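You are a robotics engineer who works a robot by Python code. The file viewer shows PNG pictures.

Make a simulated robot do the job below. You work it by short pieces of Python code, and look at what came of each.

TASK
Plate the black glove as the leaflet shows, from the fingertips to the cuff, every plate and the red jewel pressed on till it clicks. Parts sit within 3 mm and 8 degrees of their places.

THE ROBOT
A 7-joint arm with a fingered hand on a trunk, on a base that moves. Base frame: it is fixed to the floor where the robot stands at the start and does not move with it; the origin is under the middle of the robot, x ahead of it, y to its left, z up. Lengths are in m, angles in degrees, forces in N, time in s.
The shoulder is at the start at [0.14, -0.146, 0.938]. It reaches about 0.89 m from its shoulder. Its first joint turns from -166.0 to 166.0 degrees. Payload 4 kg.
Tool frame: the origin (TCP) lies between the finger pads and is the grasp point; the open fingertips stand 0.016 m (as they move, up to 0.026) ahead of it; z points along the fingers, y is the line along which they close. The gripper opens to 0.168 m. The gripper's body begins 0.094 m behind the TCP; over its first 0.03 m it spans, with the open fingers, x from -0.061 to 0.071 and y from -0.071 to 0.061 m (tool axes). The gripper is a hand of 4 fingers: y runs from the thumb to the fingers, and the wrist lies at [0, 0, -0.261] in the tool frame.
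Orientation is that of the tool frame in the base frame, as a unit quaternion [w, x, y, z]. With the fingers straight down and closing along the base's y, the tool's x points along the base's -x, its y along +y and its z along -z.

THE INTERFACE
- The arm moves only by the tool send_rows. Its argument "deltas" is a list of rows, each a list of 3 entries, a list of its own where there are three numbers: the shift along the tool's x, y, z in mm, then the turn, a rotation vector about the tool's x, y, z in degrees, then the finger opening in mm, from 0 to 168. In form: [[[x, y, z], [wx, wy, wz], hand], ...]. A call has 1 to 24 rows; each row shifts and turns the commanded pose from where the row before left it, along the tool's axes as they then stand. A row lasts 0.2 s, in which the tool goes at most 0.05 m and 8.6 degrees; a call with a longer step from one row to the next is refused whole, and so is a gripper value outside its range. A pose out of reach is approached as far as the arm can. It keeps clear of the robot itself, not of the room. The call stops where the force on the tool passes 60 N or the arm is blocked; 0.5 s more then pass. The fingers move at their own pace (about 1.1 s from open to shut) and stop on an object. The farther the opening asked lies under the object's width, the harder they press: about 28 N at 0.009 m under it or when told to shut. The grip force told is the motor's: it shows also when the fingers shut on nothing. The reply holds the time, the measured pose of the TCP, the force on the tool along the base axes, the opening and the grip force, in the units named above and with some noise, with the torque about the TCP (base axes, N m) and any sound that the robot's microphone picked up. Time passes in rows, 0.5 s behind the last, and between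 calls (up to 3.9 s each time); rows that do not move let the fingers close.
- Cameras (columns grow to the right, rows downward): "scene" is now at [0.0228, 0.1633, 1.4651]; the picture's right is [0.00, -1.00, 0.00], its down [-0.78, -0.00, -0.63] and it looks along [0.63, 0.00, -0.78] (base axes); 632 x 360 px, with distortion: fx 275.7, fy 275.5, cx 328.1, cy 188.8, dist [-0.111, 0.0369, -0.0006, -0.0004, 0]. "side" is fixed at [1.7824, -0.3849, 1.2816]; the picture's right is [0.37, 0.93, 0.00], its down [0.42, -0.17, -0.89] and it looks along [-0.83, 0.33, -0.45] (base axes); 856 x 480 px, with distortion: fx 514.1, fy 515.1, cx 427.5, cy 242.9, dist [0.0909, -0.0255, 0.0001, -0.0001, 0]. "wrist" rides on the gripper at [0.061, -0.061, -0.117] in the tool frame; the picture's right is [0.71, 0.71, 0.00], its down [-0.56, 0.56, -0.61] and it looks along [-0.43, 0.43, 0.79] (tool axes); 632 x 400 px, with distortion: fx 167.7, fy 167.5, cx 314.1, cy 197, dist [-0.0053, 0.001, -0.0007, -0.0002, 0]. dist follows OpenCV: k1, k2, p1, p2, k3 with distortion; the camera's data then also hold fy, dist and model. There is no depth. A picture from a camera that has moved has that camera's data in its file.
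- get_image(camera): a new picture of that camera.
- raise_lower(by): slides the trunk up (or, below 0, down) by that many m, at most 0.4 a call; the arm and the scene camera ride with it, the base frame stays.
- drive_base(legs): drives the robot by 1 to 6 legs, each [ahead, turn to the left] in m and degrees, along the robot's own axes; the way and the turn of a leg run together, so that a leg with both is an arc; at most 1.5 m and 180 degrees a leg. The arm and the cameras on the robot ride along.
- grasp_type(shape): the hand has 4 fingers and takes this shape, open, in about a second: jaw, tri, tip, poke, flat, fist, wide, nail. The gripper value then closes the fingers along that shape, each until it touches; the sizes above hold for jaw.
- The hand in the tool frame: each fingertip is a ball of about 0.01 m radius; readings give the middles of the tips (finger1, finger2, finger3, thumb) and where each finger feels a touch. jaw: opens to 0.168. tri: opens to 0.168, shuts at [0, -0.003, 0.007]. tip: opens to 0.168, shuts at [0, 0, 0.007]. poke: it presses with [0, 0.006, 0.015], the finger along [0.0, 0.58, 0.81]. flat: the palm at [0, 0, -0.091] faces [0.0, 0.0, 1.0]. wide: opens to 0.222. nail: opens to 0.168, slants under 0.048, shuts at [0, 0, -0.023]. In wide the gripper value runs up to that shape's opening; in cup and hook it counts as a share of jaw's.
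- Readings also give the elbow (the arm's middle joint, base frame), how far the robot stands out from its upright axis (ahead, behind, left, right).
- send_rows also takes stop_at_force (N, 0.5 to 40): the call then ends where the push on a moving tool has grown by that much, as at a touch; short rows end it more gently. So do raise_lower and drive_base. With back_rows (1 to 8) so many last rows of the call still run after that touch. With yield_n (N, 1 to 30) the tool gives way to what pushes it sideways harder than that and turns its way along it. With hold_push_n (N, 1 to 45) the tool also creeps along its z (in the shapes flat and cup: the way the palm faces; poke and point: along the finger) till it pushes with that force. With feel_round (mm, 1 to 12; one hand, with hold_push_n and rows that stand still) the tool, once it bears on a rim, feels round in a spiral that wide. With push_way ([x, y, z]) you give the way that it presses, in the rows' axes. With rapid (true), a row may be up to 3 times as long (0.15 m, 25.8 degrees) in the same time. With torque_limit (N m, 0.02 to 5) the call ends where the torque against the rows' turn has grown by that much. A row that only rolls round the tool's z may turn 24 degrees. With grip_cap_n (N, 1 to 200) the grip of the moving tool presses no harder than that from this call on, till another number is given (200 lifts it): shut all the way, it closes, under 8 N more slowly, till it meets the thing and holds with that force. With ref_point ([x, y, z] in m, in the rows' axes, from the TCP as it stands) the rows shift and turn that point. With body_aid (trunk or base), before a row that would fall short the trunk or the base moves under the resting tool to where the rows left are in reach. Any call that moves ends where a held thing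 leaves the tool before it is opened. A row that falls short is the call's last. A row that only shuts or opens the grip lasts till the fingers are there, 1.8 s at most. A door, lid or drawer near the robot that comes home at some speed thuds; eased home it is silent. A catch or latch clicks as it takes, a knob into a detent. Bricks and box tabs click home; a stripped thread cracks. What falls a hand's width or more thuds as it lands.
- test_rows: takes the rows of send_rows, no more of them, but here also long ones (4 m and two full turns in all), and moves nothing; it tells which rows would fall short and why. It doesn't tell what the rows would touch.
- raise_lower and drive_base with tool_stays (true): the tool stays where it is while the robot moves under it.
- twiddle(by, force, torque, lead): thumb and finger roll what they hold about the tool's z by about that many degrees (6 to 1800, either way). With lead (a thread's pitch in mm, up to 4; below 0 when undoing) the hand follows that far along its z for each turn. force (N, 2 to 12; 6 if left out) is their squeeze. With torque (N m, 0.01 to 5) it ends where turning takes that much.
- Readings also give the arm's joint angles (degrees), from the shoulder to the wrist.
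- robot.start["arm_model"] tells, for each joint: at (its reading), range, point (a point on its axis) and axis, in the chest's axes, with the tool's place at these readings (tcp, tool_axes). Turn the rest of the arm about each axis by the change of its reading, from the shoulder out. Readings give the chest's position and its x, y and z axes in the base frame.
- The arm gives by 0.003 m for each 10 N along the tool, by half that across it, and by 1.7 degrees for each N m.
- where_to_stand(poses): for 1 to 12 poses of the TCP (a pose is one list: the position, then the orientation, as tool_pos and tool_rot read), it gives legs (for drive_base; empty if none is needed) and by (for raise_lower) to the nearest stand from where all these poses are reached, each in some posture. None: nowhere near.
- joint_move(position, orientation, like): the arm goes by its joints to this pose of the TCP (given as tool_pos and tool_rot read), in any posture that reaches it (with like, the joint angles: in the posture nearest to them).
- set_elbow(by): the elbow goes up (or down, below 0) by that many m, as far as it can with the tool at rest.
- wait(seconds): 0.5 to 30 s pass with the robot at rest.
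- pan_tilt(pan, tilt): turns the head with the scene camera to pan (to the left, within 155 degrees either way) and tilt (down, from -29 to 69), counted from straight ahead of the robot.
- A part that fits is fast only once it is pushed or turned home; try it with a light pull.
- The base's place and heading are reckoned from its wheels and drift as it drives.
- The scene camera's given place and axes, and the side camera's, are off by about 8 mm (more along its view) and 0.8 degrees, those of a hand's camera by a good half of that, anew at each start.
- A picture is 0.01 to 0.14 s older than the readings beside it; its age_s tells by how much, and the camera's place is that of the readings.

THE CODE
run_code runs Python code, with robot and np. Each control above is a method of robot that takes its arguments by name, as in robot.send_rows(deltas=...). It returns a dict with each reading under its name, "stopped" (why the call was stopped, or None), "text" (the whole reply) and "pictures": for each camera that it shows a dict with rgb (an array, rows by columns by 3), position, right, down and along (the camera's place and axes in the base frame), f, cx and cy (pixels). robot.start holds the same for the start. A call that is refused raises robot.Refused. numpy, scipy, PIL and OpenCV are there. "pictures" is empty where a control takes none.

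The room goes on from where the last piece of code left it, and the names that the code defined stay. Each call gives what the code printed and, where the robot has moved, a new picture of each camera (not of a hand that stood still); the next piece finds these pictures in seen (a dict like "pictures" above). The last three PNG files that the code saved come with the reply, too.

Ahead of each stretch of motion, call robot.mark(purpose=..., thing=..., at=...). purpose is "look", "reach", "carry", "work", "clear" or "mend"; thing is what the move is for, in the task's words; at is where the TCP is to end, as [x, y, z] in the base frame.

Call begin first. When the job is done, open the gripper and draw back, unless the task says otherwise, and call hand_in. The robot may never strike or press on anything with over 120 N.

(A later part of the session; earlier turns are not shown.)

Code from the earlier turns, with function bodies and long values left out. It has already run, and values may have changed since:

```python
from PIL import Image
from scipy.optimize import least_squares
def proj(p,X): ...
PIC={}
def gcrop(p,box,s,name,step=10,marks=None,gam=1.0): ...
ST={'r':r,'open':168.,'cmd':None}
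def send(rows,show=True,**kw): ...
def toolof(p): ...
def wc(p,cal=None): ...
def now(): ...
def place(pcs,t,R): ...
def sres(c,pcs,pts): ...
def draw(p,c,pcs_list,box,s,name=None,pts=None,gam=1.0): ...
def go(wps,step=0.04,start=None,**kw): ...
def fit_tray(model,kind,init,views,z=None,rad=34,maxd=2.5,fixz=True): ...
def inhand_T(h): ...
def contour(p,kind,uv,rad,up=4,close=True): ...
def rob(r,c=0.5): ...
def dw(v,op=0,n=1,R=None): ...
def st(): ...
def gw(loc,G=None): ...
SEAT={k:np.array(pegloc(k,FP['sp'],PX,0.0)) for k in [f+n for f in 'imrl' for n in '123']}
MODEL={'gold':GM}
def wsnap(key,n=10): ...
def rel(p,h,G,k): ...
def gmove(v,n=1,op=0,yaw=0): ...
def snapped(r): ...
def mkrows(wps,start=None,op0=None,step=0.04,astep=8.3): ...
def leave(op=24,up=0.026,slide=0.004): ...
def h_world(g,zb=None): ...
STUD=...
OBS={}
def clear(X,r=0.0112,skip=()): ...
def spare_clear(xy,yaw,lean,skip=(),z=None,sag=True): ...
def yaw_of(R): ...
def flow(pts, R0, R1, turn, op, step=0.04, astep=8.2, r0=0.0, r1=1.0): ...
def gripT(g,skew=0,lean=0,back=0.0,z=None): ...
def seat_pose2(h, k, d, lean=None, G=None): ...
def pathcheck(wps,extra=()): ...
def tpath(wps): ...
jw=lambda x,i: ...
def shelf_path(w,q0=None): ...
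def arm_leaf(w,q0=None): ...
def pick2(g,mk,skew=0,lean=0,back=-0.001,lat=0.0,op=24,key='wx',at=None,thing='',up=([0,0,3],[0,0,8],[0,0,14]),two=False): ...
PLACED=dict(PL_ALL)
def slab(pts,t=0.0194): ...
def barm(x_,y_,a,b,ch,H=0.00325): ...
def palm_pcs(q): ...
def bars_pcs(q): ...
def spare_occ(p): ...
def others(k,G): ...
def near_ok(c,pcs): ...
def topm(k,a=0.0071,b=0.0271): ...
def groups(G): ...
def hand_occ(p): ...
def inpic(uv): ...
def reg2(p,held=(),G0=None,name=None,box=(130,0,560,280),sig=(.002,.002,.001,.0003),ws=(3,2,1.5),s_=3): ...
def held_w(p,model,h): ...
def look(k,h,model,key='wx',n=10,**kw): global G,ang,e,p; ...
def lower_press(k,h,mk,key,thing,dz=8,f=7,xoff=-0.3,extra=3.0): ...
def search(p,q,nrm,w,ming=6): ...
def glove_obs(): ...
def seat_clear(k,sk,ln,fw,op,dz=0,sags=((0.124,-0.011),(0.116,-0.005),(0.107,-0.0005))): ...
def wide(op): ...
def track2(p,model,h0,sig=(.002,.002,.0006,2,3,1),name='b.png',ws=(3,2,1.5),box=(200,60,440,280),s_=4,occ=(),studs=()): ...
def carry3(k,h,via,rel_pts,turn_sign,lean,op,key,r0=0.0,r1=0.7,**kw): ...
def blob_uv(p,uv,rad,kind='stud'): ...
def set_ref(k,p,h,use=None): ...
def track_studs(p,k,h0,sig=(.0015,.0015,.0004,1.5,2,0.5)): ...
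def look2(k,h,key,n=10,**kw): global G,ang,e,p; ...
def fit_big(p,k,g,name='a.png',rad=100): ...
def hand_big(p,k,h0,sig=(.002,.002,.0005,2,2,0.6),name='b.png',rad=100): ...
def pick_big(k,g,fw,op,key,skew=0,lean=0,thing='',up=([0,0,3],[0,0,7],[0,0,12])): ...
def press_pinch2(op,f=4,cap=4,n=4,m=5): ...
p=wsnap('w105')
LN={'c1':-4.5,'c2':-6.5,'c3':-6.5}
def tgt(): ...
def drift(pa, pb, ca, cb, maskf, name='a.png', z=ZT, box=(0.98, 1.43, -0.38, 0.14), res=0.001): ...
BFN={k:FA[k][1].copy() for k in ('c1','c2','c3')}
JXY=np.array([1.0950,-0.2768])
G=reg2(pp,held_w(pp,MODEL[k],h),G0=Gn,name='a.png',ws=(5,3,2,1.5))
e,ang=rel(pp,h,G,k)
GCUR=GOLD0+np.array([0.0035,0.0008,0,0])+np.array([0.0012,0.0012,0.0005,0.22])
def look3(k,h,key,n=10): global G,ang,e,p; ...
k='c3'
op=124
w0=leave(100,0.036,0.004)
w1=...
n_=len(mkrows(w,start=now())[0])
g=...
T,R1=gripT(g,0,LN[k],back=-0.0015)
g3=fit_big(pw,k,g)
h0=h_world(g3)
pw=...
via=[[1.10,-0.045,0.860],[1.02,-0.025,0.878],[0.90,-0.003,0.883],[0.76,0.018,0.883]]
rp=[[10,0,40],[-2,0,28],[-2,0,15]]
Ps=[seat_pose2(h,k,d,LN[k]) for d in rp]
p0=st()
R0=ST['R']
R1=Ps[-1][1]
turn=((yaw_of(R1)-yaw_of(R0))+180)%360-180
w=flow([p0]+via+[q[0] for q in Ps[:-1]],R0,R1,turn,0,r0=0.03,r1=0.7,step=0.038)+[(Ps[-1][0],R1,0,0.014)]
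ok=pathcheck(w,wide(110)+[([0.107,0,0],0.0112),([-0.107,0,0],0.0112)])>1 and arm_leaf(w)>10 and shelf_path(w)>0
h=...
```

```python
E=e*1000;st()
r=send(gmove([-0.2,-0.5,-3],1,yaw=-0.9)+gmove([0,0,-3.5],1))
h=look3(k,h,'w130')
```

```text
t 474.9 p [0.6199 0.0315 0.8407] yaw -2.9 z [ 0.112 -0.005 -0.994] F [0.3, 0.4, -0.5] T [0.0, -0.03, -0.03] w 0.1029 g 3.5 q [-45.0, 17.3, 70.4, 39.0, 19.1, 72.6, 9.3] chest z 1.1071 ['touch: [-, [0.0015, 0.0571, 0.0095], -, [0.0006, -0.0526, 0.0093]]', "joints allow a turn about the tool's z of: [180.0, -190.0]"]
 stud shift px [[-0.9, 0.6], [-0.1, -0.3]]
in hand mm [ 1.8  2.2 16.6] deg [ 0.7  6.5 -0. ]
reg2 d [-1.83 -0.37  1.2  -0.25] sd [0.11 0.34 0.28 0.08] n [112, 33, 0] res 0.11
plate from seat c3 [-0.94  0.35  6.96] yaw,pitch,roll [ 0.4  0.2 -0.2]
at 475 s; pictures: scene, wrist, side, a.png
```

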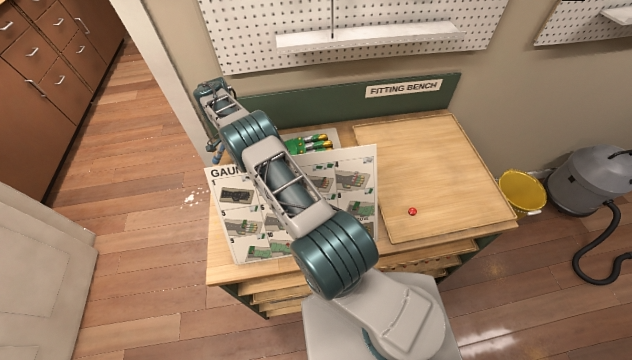

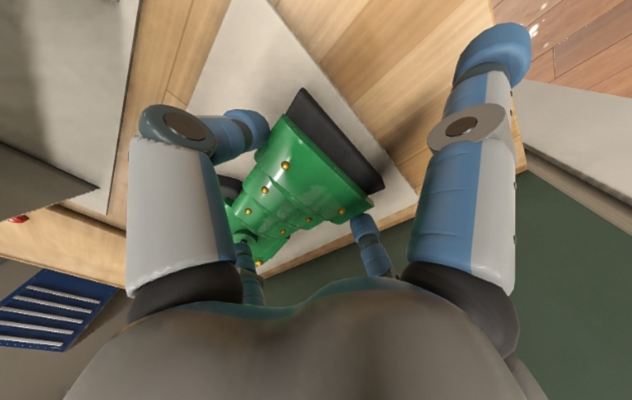

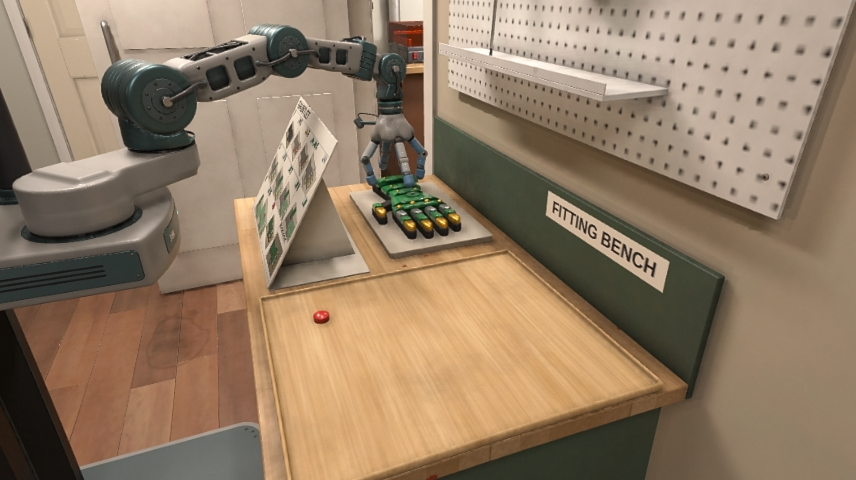

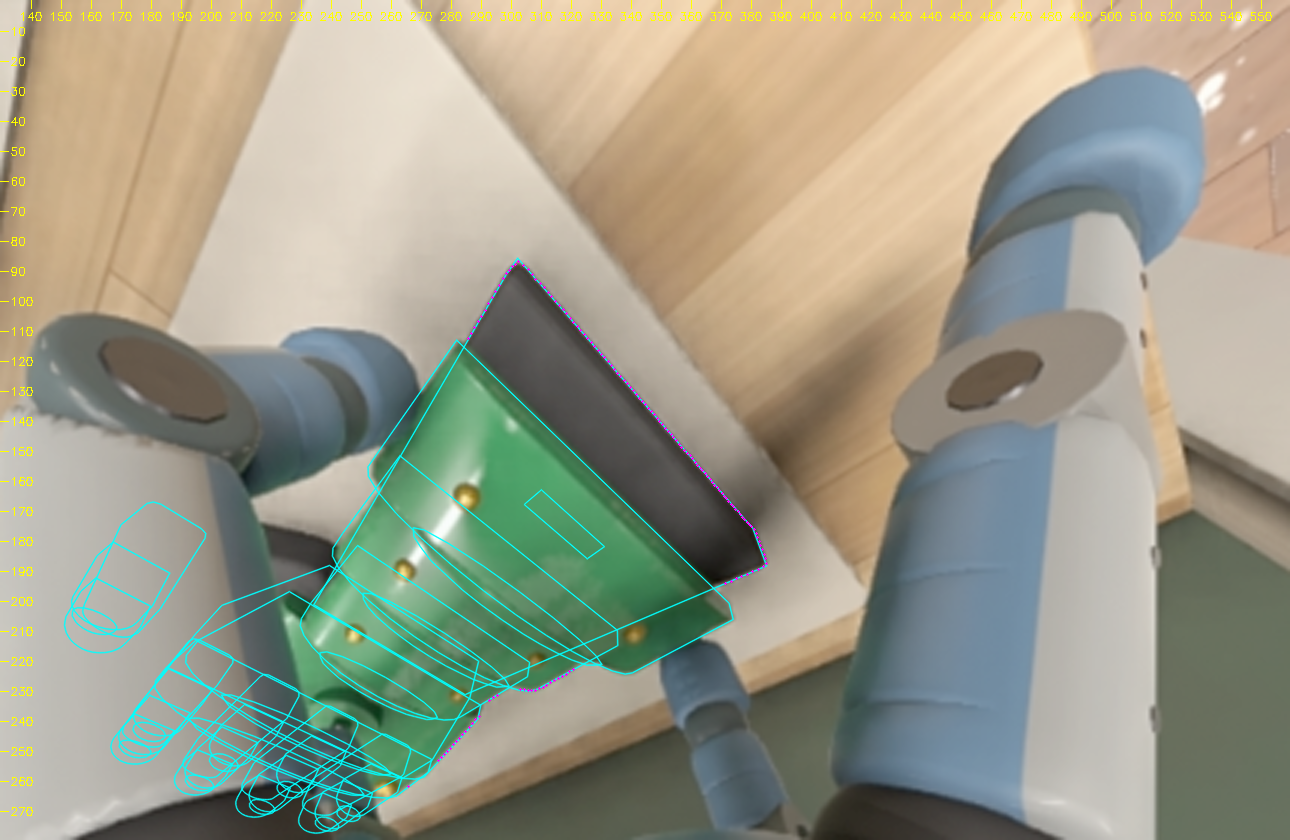

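```python
robot.mark(purpose='work',thing='third cuff plate',at=[float(v) for v in st()-[0,0,0.008]])
r=send(gmove([0.3,-0.4,-1],1)+gmove([0,0,-11],11),stop_at_force=10);print('SNAP' if snapped(r) else 'NO SNAP',r['fingertips'])
h=look3(k,h,'w131')
```

```text
t 477.6 p [0.6213 0.0302 0.8331] yaw -3.0 z [ 0.11  -0.005 -0.994] F [0.2, 2.0, 6.0] T [-0.03, -0.01, 0.05] w 0.1028 g 4.6 q [-45.7, 18.4, 71.1, 39.6, 17.8, 71.2, 10.2] chest z 1.1072 ['touch: [-, [0.0012, 0.058, 0.009], -, [0.0011, -0.0519, 0.0094]]', "joints allow a turn about the tool's z of: [180.0, -190.0]", 'heard: snap']
SNAP [[0.1154, -0.0002, -0.0047], [-0.0003, 0.0639, 0.0069], [-0.1145, 0.0003, -0.0037], [0.0002, -0.0587, 0.0061]]
 stud shift px [[-0.9, 2.4], [0.3, 0.8]]
in hand mm [ 1.   3.2 16.4] deg [1.4 6.4 0.1]
reg2 d [-0.33 -1.8   1.86 -0.25] sd [0.1  0.33 0.25 0.08] n [116, 39, 0] res 0.14
plate from seat c3 [ 0.86  1.2  -1.84] yaw,pitch,roll [1.  0.2 0.1]
at 478 s; pictures: scene, wrist, side, a.png
```

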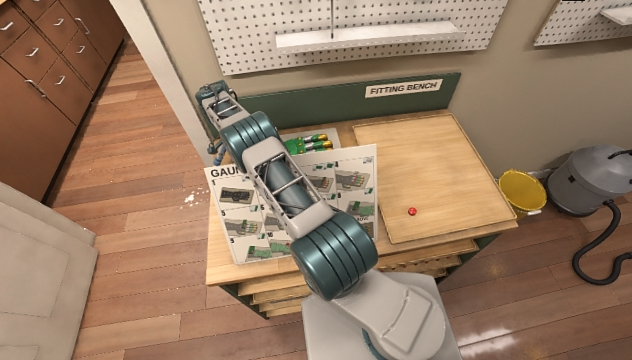

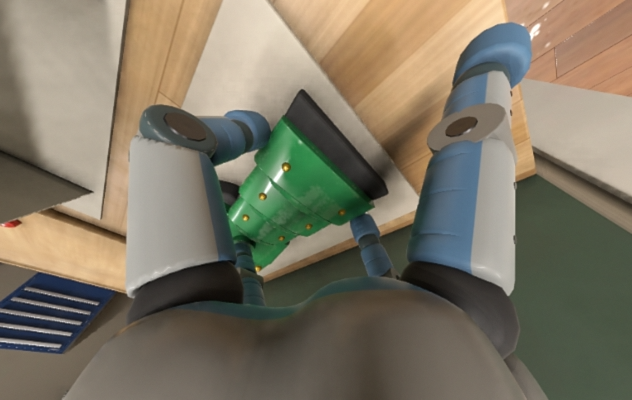

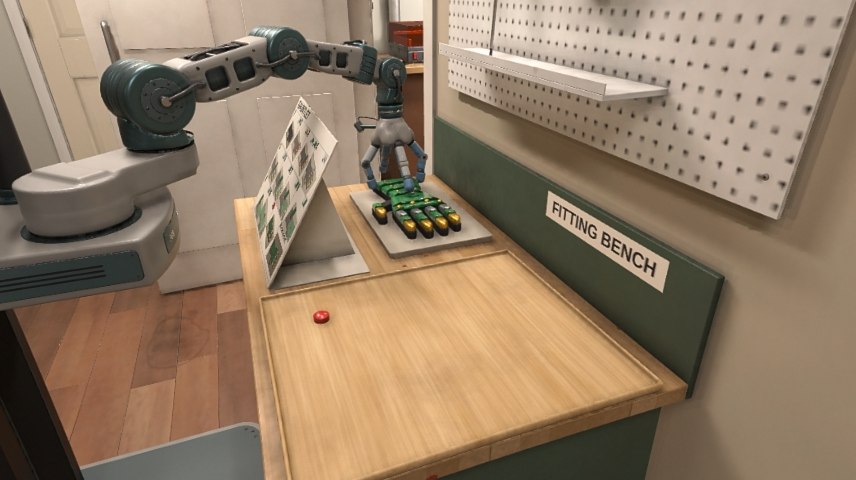

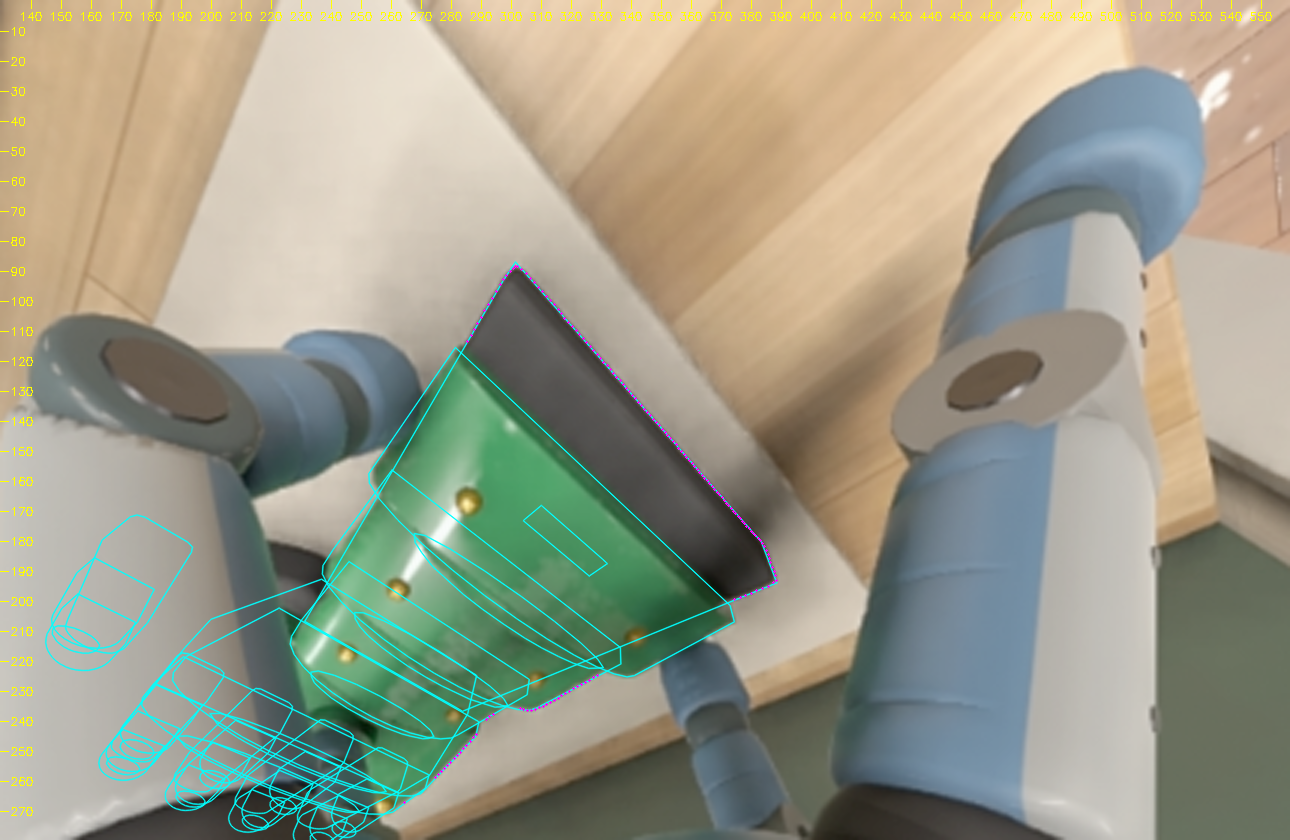

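```python
PLACED['c3']='c3';glove_obs()
k='J';op=35;g=np.r_[JXY,40.]
T,R1=gripT(g,0,0)
w0=leave(115,0.038,0.004);R0=ST['R'];turn=yaw_of(R1)-yaw_of(R0)
w1=flow([w0[-1][0],[0.72,0.024,0.884],[0.88,0.003,0.884],[1.04,-0.035,0.880],[1.115,-0.14,0.865],[1.108,-0.245,0.842],T+[0,0,0.024]],R0,R1,turn,op,r0=0.35,r1=0.85,step=0.044)
w=w0+w1
print([x[0].round(3).tolist() for x in w])
ok=pathcheck(w,wide(40))>1 and arm_leaf(w+[(T,R1)])>10 and shelf_path(w+[(T,R1)])>0
pathcheck([(T,R1)])
print([float(min(clear(x[0]+x[1]@[a,0,-0.011])[0] for a in (-0.124,0.124))) for x in w],spare_clear(g[:2],g[2],0,skip=('jewel',)))
n_=len(mkrows(w1,start=(w0[-1][0],R0))[0]);print(ok,n_);tpath(w1+[(T,R1,op)])
print(MODEL['J'][0].min(0),np.vstack(MODEL['J']).max(0))
```

```text
[[0.622, 0.03, 0.835], [0.622, 0.03, 0.837], [0.622, 0.03, 0.842], [0.622, 0.03, 0.871], [0.644, 0.029, 0.875], [0.669, 0.028, 0.879], [0.697, 0.026, 0.883], [0.728, 0.023, 0.884], [0.761, 0.02, 0.884], [0.796, 0.016, 0.884], [0.833, 0.011, 0.884], [0.871, 0.005, 0.884], [0.91, -0.002, 0.884], [0.952, -0.009, 0.883], [0.993, -0.018, 0.882], [1.028, -0.03, 0.881], [1.058, -0.047, 0.879], [1.087, -0.077, 0.875], [1.108, -0.111, 0.87], [1.115, -0.144, 0.864], [1.114, -0.176, 0.858], [1.112, -0.208, 0.852], [1.109, -0.235, 0.845], [1.104, -0.258, 0.837], [1.095, -0.277, 0.829]]
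path 25 {'leaflet': (37.5, 22, 1), 'wall': (88.8, 4, 17), 'shelf': (33.9, 9, 13), 'tray': (19.3, 24, 14)}
arm-leaflet [45, 46, 49, 67, 78, 88, 97, 103, 108, 112, 114, 117, 118, 118, 116, 113, 110, 109, 112, 112, 111, 110, 111, 111, 110, 103] [-41.  96.  35. 117.   0.  28. -98.] 0.0
shelf (conservative by 4 mm) [42.7, 41.4, 38.1, 25.8, 25.1, 25.6, 26.8, 29.1, 30.6, 30.9, 31.9, 35.0, 39.1, 43.3, 49.1, 57.7, 72.3, 98.9, 131.0, 162.2, 193.0, 223.4, 252.1, 276.1, 296.4, 301.2] [-42.  97.  35. 116.   0.  28. -98.] 0.0
path 1 {'leaflet': (30.4, 0, 1), 'wall': (350.3, 0, 0), 'shelf': (319.7, 0, 13), 'tray': (2.3, 0, 3)}
[6.4, 8.4, 13.3, 42.2, 48.1, 54.2, 48.9, 39.9, 31.9, 33.3, 33.6, 33.6, 37.0, 38.0, 40.5, 54.0, 80.6, 83.6, 73.4, 69.0, 64.5, 59.4, 52.2, 44.3, 35.9] [(np.float64(7.9), 'floor'), (np.float64(3.1), 'rim')]
True 21
22 every row is in reach
[-0.0129 -0.0129  0.    ] [0.0129 0.0129 0.013 ]
at 478 s; pictures: scene, wrist, side
```

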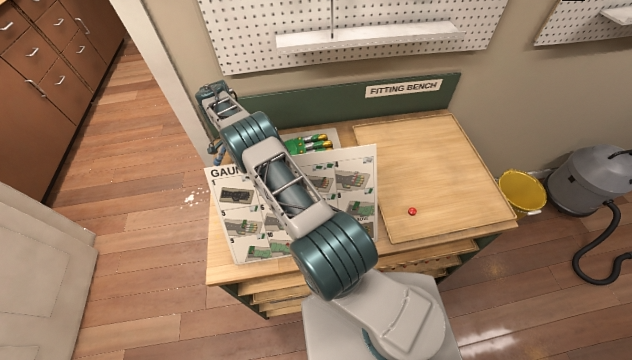

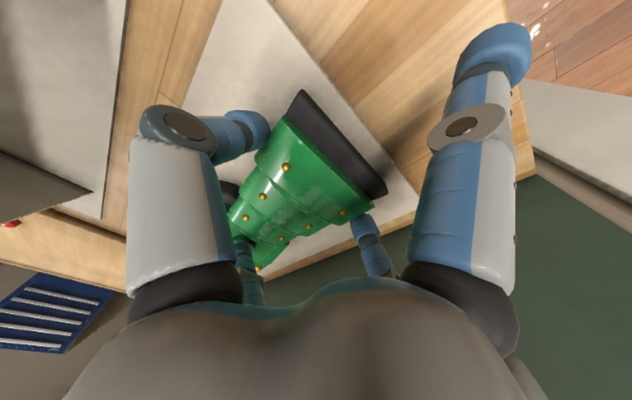

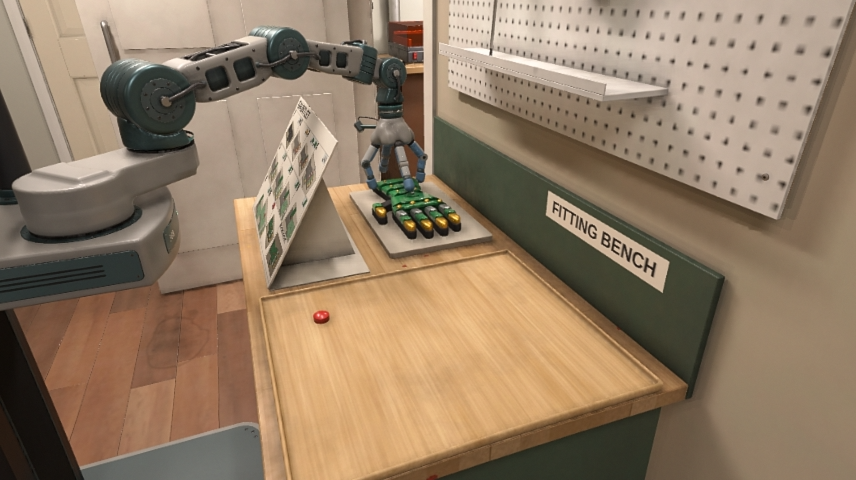

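```python
w1=[(x[0],x[1],115 if i<2 else op,x[3]) for i,x in enumerate(w1)]
robot.mark(purpose='clear',thing='third cuff plate',at=w0[-1][0].tolist())
go(w0);PIC['w132']=wsnap('w132')
robot.mark(purpose='reach',thing='red jewel',at=T.tolist())
go(w1);pw=wsnap('w133');gj,im=fit_tray(MODEL['J'],'red',g,[wc(pw)],rad=40);Image.fromarray(im).resize((840,840)).save('a.png')
Image.fromarray(gcrop(PIC['w132'],(200,60,440,300),4,None,10,gam=0.8)).save('b.png')
```

```text
t 478.8 p [0.6217 0.0278 0.8662] yaw -3.0 z [ 0.11  -0.005 -0.994] F [0.3, 0.5, 0.0] T [0.01, -0.01, 0.02] w 0.1146 g 0.0 q [-45.0, 17.2, 66.5, 41.4, 20.6, 74.0, 7.7] chest z 1.107 ["joints allow a turn about the tool's z of: [190.0, -190.0]"]
  cam-pose [0.6226 0.029  0.8658] err mm [ 0.3 -1.4 -5.1] deg [-0.15  0.    0.03] rows 4
t 483.5 p [ 1.0907 -0.2752  0.8314] yaw 39.8 z [ 0.007  0.005 -1.   ] F [-0.3, -0.4, -0.7] T [-0.01, 0.01, -0.01] w 0.0361 g 0.1 q [-46.7, 100.9, 31.8, 114.7, 0.0, 33.0, -97.0] chest z 1.1066 ["joints allow a turn about the tool's z of: [270.0, -70.0]"]
  cam-pose [ 1.0893 -0.2763  0.8297] err mm [-5.7  0.5  0.9] deg [ 0.2  -0.43 -0.3 ] rows 21
fit [ 1.0948 -0.2776 38.4445] med res 0.28
at 483 s; pictures: scene, wrist, side, a.png, b.png
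```

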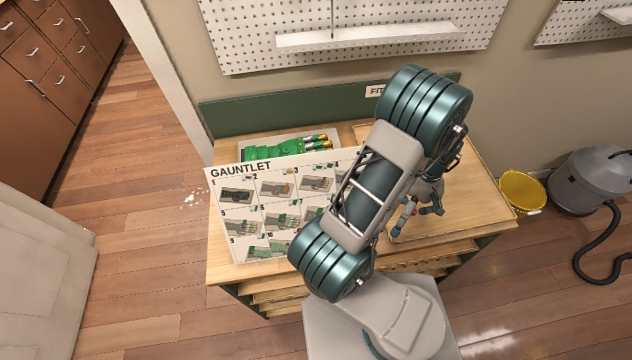

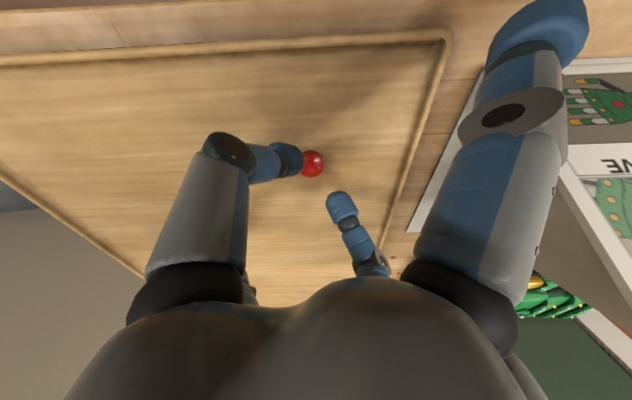

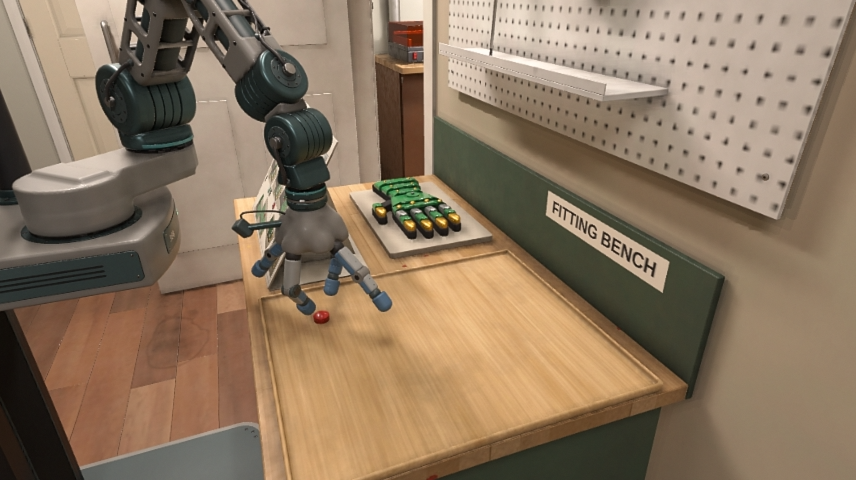

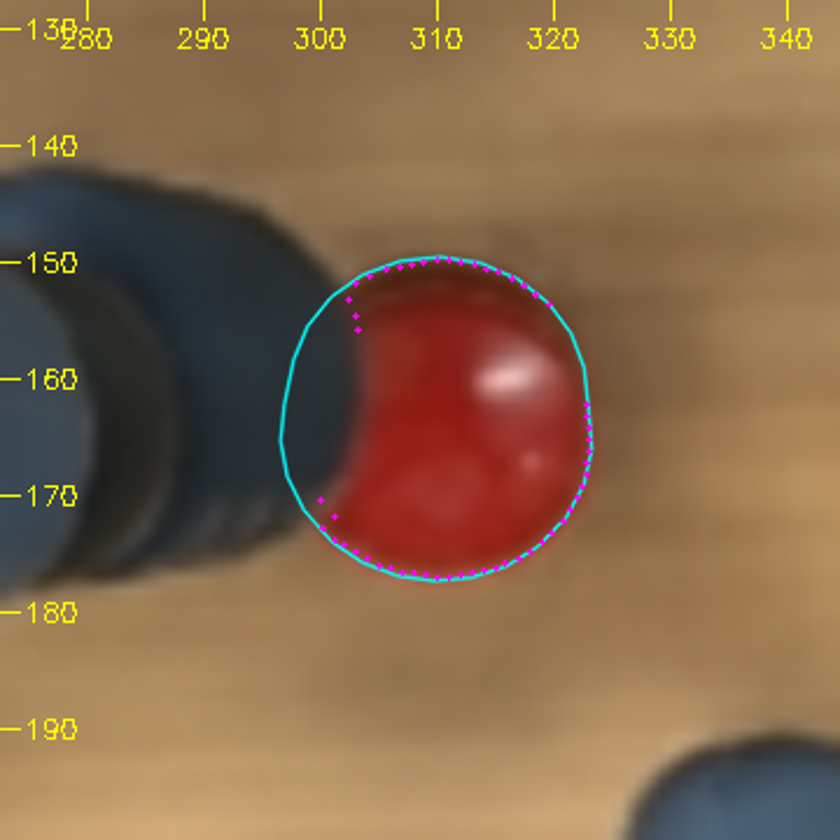

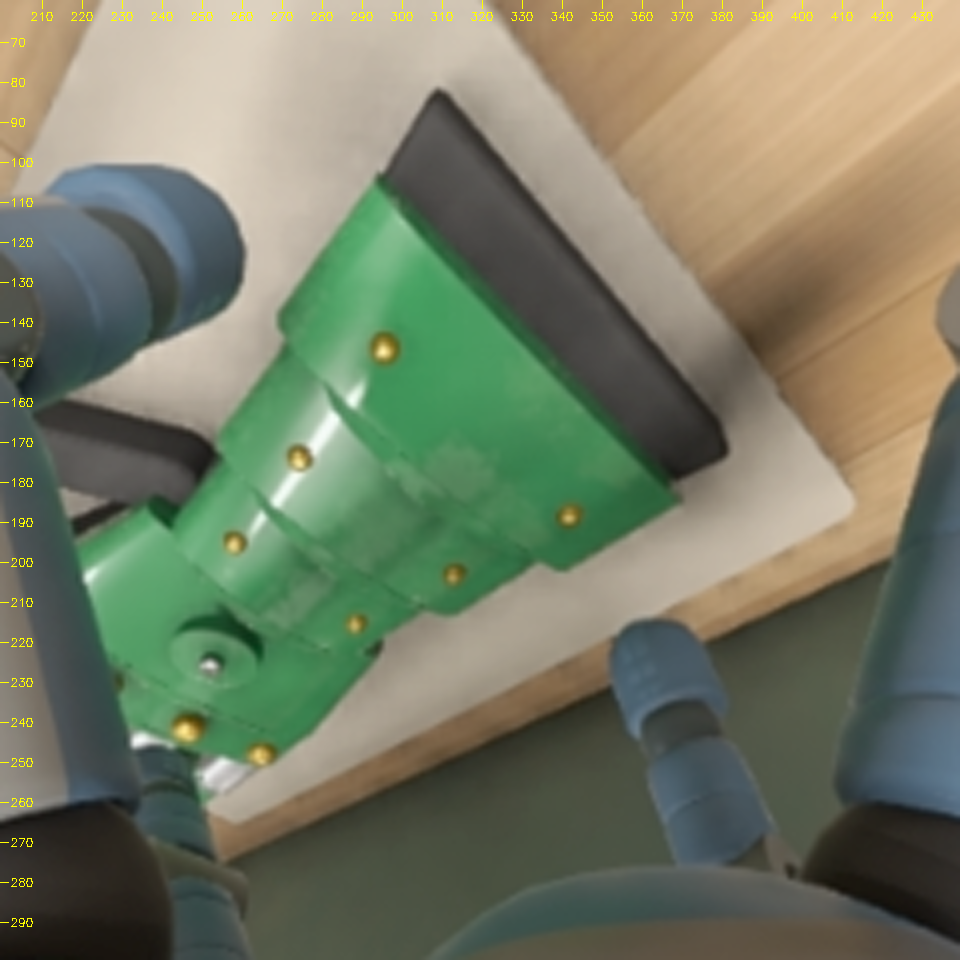

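```python
g=np.r_[gj[:2],40.];T,R1=gripT(g,0,0)
go([(T+[-0.001,0,0.013],R1,op,0.008),(T+[-0.001,0,0.003],R1,op,0.005)])
pw=wsnap('w134');gj,im=fit_tray(MODEL['J'],'red',g,[wc(pw)],rad=40);Image.fromarray(im).resize((840,840)).save('a.png')
print(h_world(np.r_[gj[:2],40.]),ST['r']['fingertips'])
```

```text
t 484.7 p [ 1.098  -0.2773  0.809 ] yaw 40.2 z [-0.005 -0.004 -1.   ] F [0.8, 0.5, 0.2] T [-0.01, 0.02, 0.01] w 0.0361 g 0.0 q [-45.0, 99.9, 35.9, 113.2, 0.1, 31.2, -98.5] chest z 1.1066 ["joints allow a turn about the tool's z of: [270.0, -70.0]"]
  cam-pose [ 1.0975 -0.2785  0.8092] err mm [ 3.7 -0.9  1.4] deg [-0.23  0.21  0.14] rows 4
fit [ 1.0959 -0.2779 40.4628] med res 0.15
[ 0.0007  0.0015  0.023  -0.1373 -0.3096  0.0382] [[0.1239, 0.0, -0.0133], [0.0008, 0.0267, 0.0062], [-0.1242, -0.0001, -0.013], [-0.0005, -0.0268, 0.0063]]
at 485 s; pictures: scene, wrist, side, a.png
```

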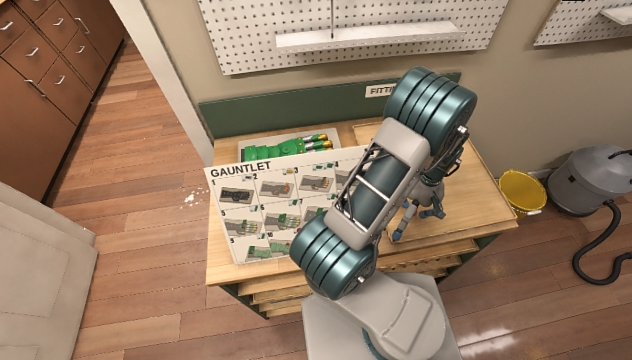

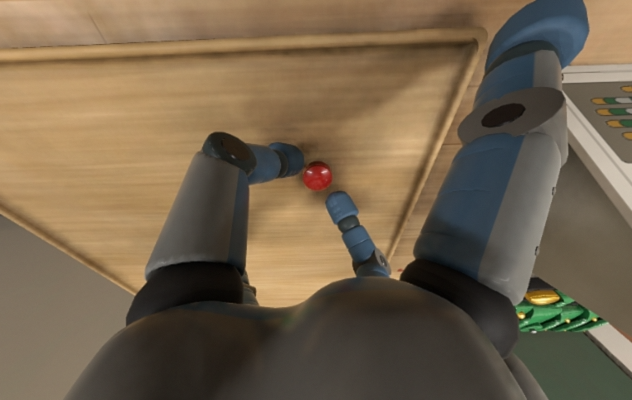

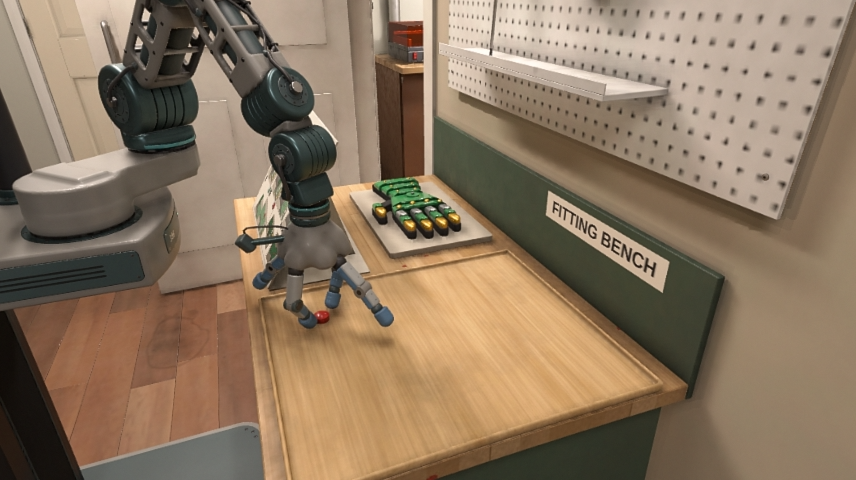

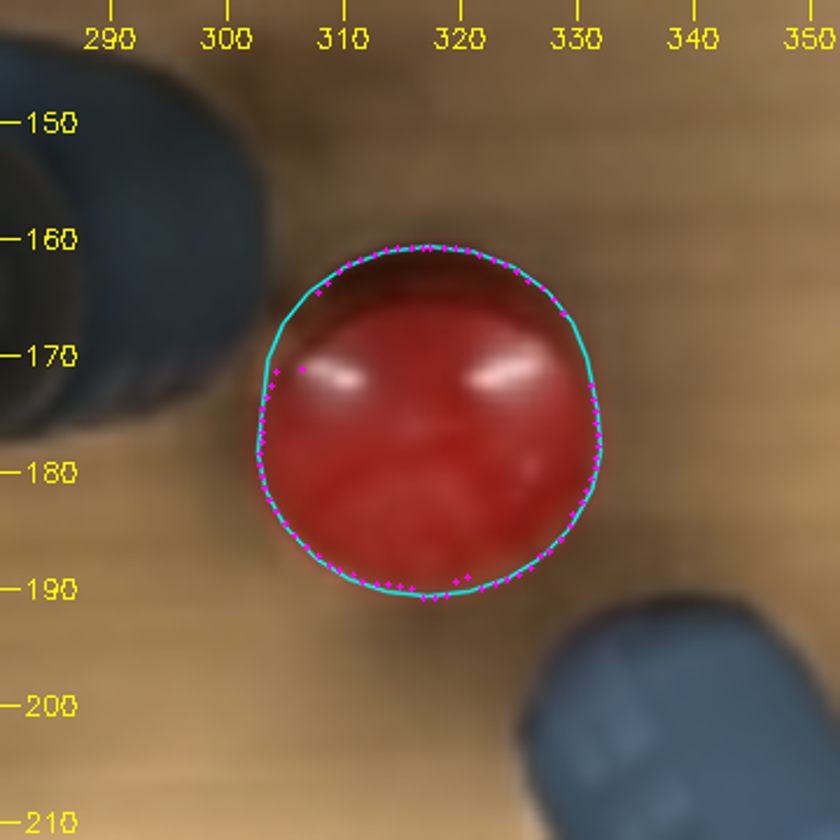

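```python
send([[[0.3,0.5,2.5],[0,0,0],op],[[0.2,0.4,2.0],[0,0,0],op]]);r=press_pinch2(op,n=3)
pw=wsnap('w135');gj,im=fit_tray(MODEL['J'],'red',g,[wc(pw)],rad=40);Image.fromarray(im).resize((840,840)).save('a.png')
h0=h_world(np.r_[gj[:2],yaw_of(now()[1])]);print(h0,ST['r']['fingertips'],ST['r']['gripper_force'])
```

```text
t 485.4 p [ 1.096  -0.2775  0.8059] yaw 40.2 z [-0.003 -0.003 -1.   ] F [-0.4, 0.0, 0.4] T [-0.01, -0.01, -0.01] w 0.0361 g 0.1 q [-45.1, 100.0, 36.5, 113.5, 0.1, 30.3, -98.4] chest z 1.1065 ["joints allow a turn about the tool's z of: [270.0, -70.0]"]
t 487.5 p [ 1.0964 -0.2774  0.8031] yaw 40.2 z [-0.003 -0.003 -1.   ] F [-0.4, 0.6, 3.2] T [-0.04, -0.01, 0.02] w 0.0235 g 4.3 q [-44.9, 99.9, 36.8, 113.4, 0.0, 30.0, -98.4] chest z 1.1065 ['mean force: [-0.3, -0.23, 3.34]', 'touch: [-, [0.0001, 0.0143, 0.0091], -, [-0.0005, -0.0135, 0.0109]]', "joints allow a turn about the tool's z of: [270.0, -70.0]"]
  tips [[0.1153, -0.0005, -0.0048], [0.0003, 0.0197, 0.0055], [-0.1151, -0.0005, -0.0053], [0.0003, -0.0207, 0.0054]]
fit [ 1.0961 -0.2777 40.4337] med res 0.32
[-0.0005  0.0003  0.0163 -0.0005 -0.2494  0.1146] [[0.1153, -0.0005, -0.0048], [0.0003, 0.0197, 0.0055], [-0.1151, -0.0005, -0.0053], [0.0003, -0.0207, 0.0054]] 4.3
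at 488 s; pictures: scene, wrist, side, a.png
```

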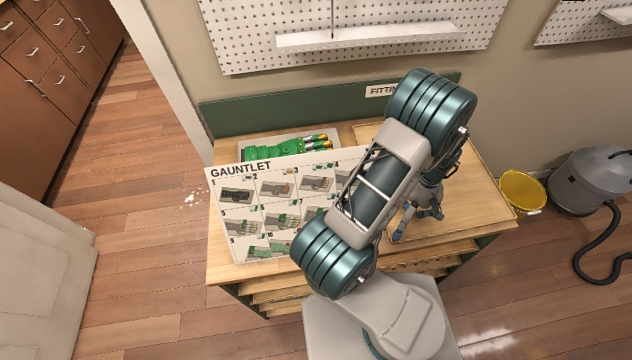

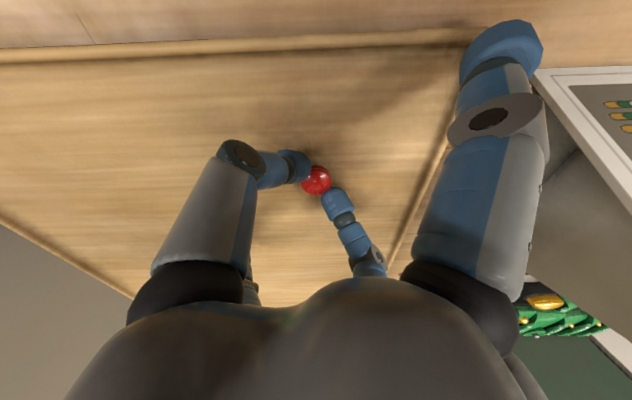

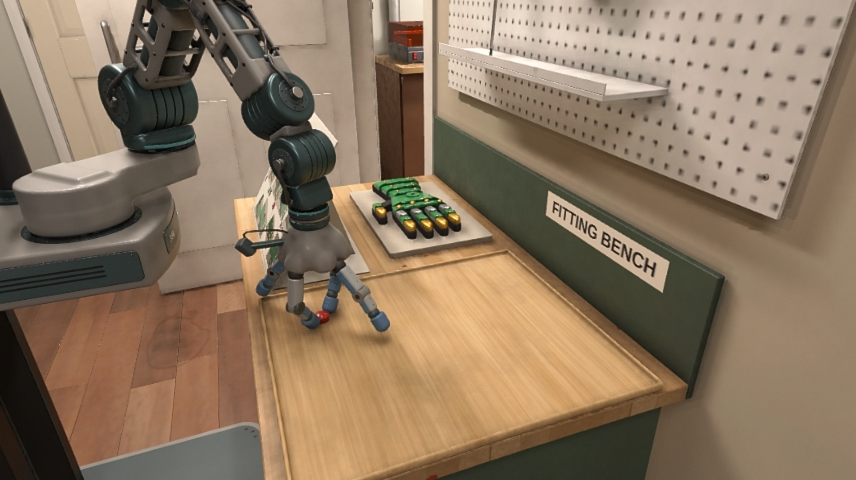

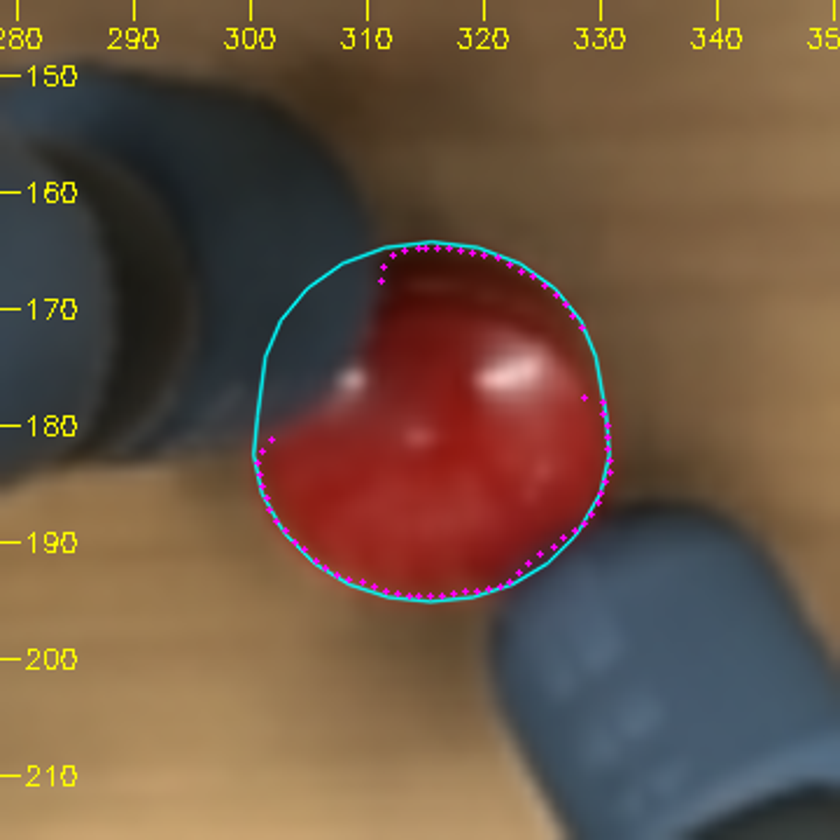

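```python
robot.mark(purpose='carry',thing='red jewel',at=(gw(SEAT['J'],GCUR)+[0,0,0.0165]).tolist())
st();r=send(sum([dw(v) for v in ([0,0,2],[0,0,4],[1,1,7],[3,4,11])],[]));print('  tips',r['fingertips'])
def hand_J(p,h0,sig=(.002,.002,.0004),name='b.png'):
    c=wc(p);t,R=toolof(p);h0=np.array(h0,float)
    def W(x):
        a,B=inhand_T(np.r_[x,h0[3:]]);return place(MODEL['J'],t+R@a,R@B)
    u=proj(c,np.vstack(W(h0[:3])).mean(0))[0];pts=contour(c,'red',u,30)
    x=h0[:3]
    for cs_ in (1.0,0.4):
        s=least_squares(lambda x:np.r_[rob(sres(c,W(x),pts),cs_),(x-h0[:3])/np.array(sig)],x,x_scale=0.001);x=s.x
    u=u.astype(int);draw(p,c,[W(x)],(u[0]-40,u[1]-40,u[0]+40,u[1]+40),9,name,pts,gam=0.7)
    print('jewel in hand mm',(x*1000).round(2),'res',np.median(np.abs(s.fun[:-3])).round(2),len(pts));return np.r_[x,h0[3:]]
pw=wsnap('w136');h=hand_J(pw,np.r_[h0[:3],0,0,0]+[0,0,0.0004,0,0,0])
```

```text
t 489.4 p [ 1.1006 -0.2716  0.8275] yaw 40.2 z [-0.003 -0.003 -1.   ] F [1.0, 0.2, 0.1] T [0.01, -0.01, 0.03] w 0.0223 g 4.1 q [-44.2, 98.8, 33.4, 112.7, 0.1, 34.1, -98.1] chest z 1.1066 ['touch: [-, [0.0013, 0.0133, 0.0091], -, [-0.0011, -0.0116, 0.0093]]', "joints allow a turn about the tool's z of: [270.0, -70.0]"]
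  tips [[0.1067, 0.0008, 0.0008], [0.0003, 0.0197, 0.0055], [-0.1066, -0.0004, -0.0002], [0.0004, -0.0202, 0.0078]]
jewel in hand mm [-0.67  0.6  16.87] res 0.22 65
at 489 s; pictures: scene, wrist, side, b.png
```

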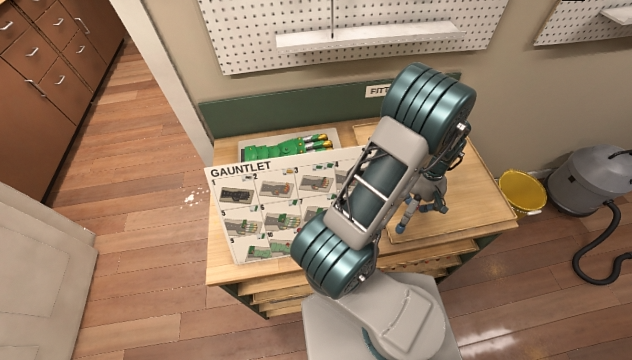

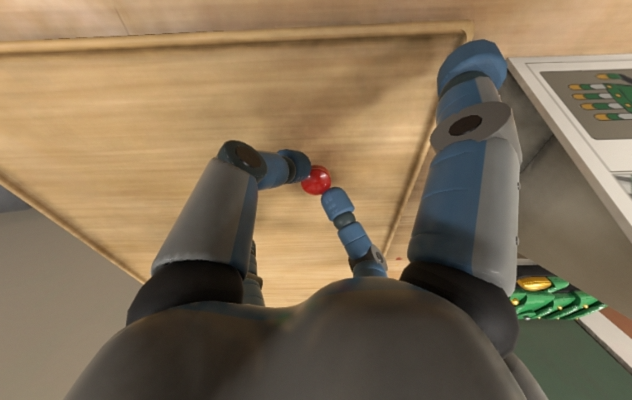

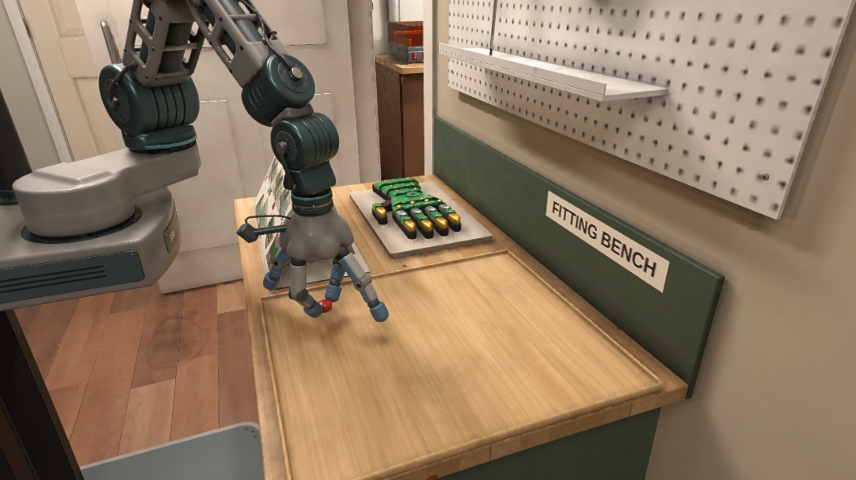

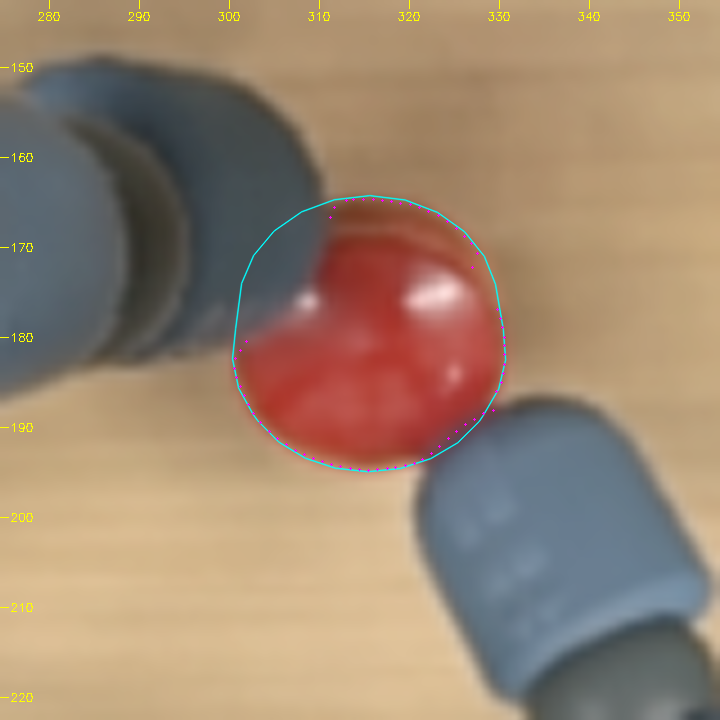

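```python
OBS.pop('jewel',None)
k='J';Ts,R1=seat_pose2(h,k,[0,0,31],0)
p0=st();R0=ST['R'];turn=((yaw_of(R1)-yaw_of(R0))+180)%360-180
via=[[1.113,-0.225,0.852],[1.112,-0.13,0.870],[1.04,-0.035,0.882],[0.90,0.002,0.886]]
w=flow([p0]+via+[Ts],R0,R1,turn,0,r0=0.25,r1=0.8,step=0.036)
print(turn,[x[0].round(3).tolist() for x in w])
ok=pathcheck(w,wide(30))>1 and arm_leaf(w)>10 and shelf_path(w)>0;tpath(w)
print([float(min(clear(x[0]+x[1]@[a,0,0])[0] for a in (-0.107,0.107))) for x in w])
def look4(h,key,n=10,G0=None):
    global G,p,e,ang
    p=wsnap(key,n);h=hand_J(p,h);G=reg2(p,held_w(p,MODEL['J'],h),G0=G0,name='a.png',ws=(6,4,3,2,1.5));e,ang=rel(p,h,G,'J')
    c=wc(p);boss=[gw(q+SEAT['bk'],G) for q in STUD['bk']];u=proj(c,boss[0].mean(0))[0].astype(int)
    draw(p,c,[boss[:1],boss[1:],held_w(p,MODEL['J'],h)],(u[0]-40,u[1]-35,u[0]+40,u[1]+45),10,'b.png',None,gam=0.7);return h
if ok and len(w)<=24:
    go(w);h=look4(h,'w137');print(ST['r']['fingertips'])
```

```text
-42.6629894054893 [[1.106, -0.257, 0.838], [1.112, -0.239, 0.847], [1.113, -0.218, 0.854], [1.113, -0.193, 0.86], [1.113, -0.165, 0.865], [1.112, -0.137, 0.869], [1.108, -0.109, 0.873], [1.091, -0.081, 0.877], [1.067, -0.054, 0.88], [1.041, -0.036, 0.882], [1.015, -0.024, 0.883], [0.984, -0.015, 0.885], [0.951, -0.008, 0.885], [0.919, -0.002, 0.886], [0.889, 0.004, 0.886], [0.861, 0.01, 0.886], [0.834, 0.015, 0.886], [0.809, 0.019, 0.886], [0.786, 0.022, 0.886], [0.766, 0.025, 0.885], [0.748, 0.027, 0.885]]
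path 21 {'leaflet': (40.1, 0, 1), 'wall': (87.9, 20, 17), 'shelf': (25.4, 19, 13), 'tray': (32.4, 0, 14)}
arm-leaflet [113, 115, 114, 113, 113, 115, 116, 114, 112, 113, 114, 116, 118, 119, 118, 118, 117, 115, 114, 112, 110] [-50.  43.  53.  62.  -0.  65.   6.] 0.0
shelf (conservative by 4 mm) [273.6, 254.2, 232.3, 206.9, 179.0, 151.1, 124.3, 97.1, 73.4, 57.3, 48.6, 42.9, 39.1, 36.3, 33.9, 31.8, 30.3, 29.1, 25.1, 22.0, 19.5] [-49.  42.  53.  63.  -0.  64.   6.] 0.0
21 every row is in reach
[37.3, 47.5, 54.4, 59.4, 63.7, 66.7, 69.4, 73.7, 82.1, 73.7, 53.0, 42.8, 39.5, 39.7, 38.4, 35.9, 37.2, 39.3, 36.5, 37.9, 35.1]
t 494.0 p [0.7483 0.0263 0.8829] yaw -2.3 z [-0.002  0.002 -1.   ] F [0.1, 0.2, -0.2] T [0.02, 0.0, -0.02] w 0.0218 g 4.3 q [-50.3, 43.4, 52.7, 63.3, -0.1, 63.9, 6.0] chest z 1.1068 ['touch: [-, [0.0009, 0.0143, 0.0092], -, [-0.0011, -0.0121, 0.0092]]', "joints allow a turn about the tool's z of: [160.0, -180.0]"]
  cam-pose [0.7474 0.0256 0.8831] err mm [-0.5 -1.8 -1.8] deg [0.04 0.04 0.15] rows 21
jewel in hand mm [-0.74  0.92 16.88] res 0.21 65
reg2 d [-0.12  0.16 -0.68 -0.06] sd [0.1  0.12 0.13 0.07] n [75, 133, 0] res 0.16
plate from seat J [-0.24 -1.68 29.9 ] yaw,pitch,roll [0.2 0.  0. ]
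[[0.1067, 0.0008, 0.0008], [0.0009, 0.0211, 0.0062], [-0.1066, -0.0004, -0.0002], [-0.0002, -0.0192, 0.0062]]
at 494 s; pictures: scene, wrist, side, a.png, b.png
```

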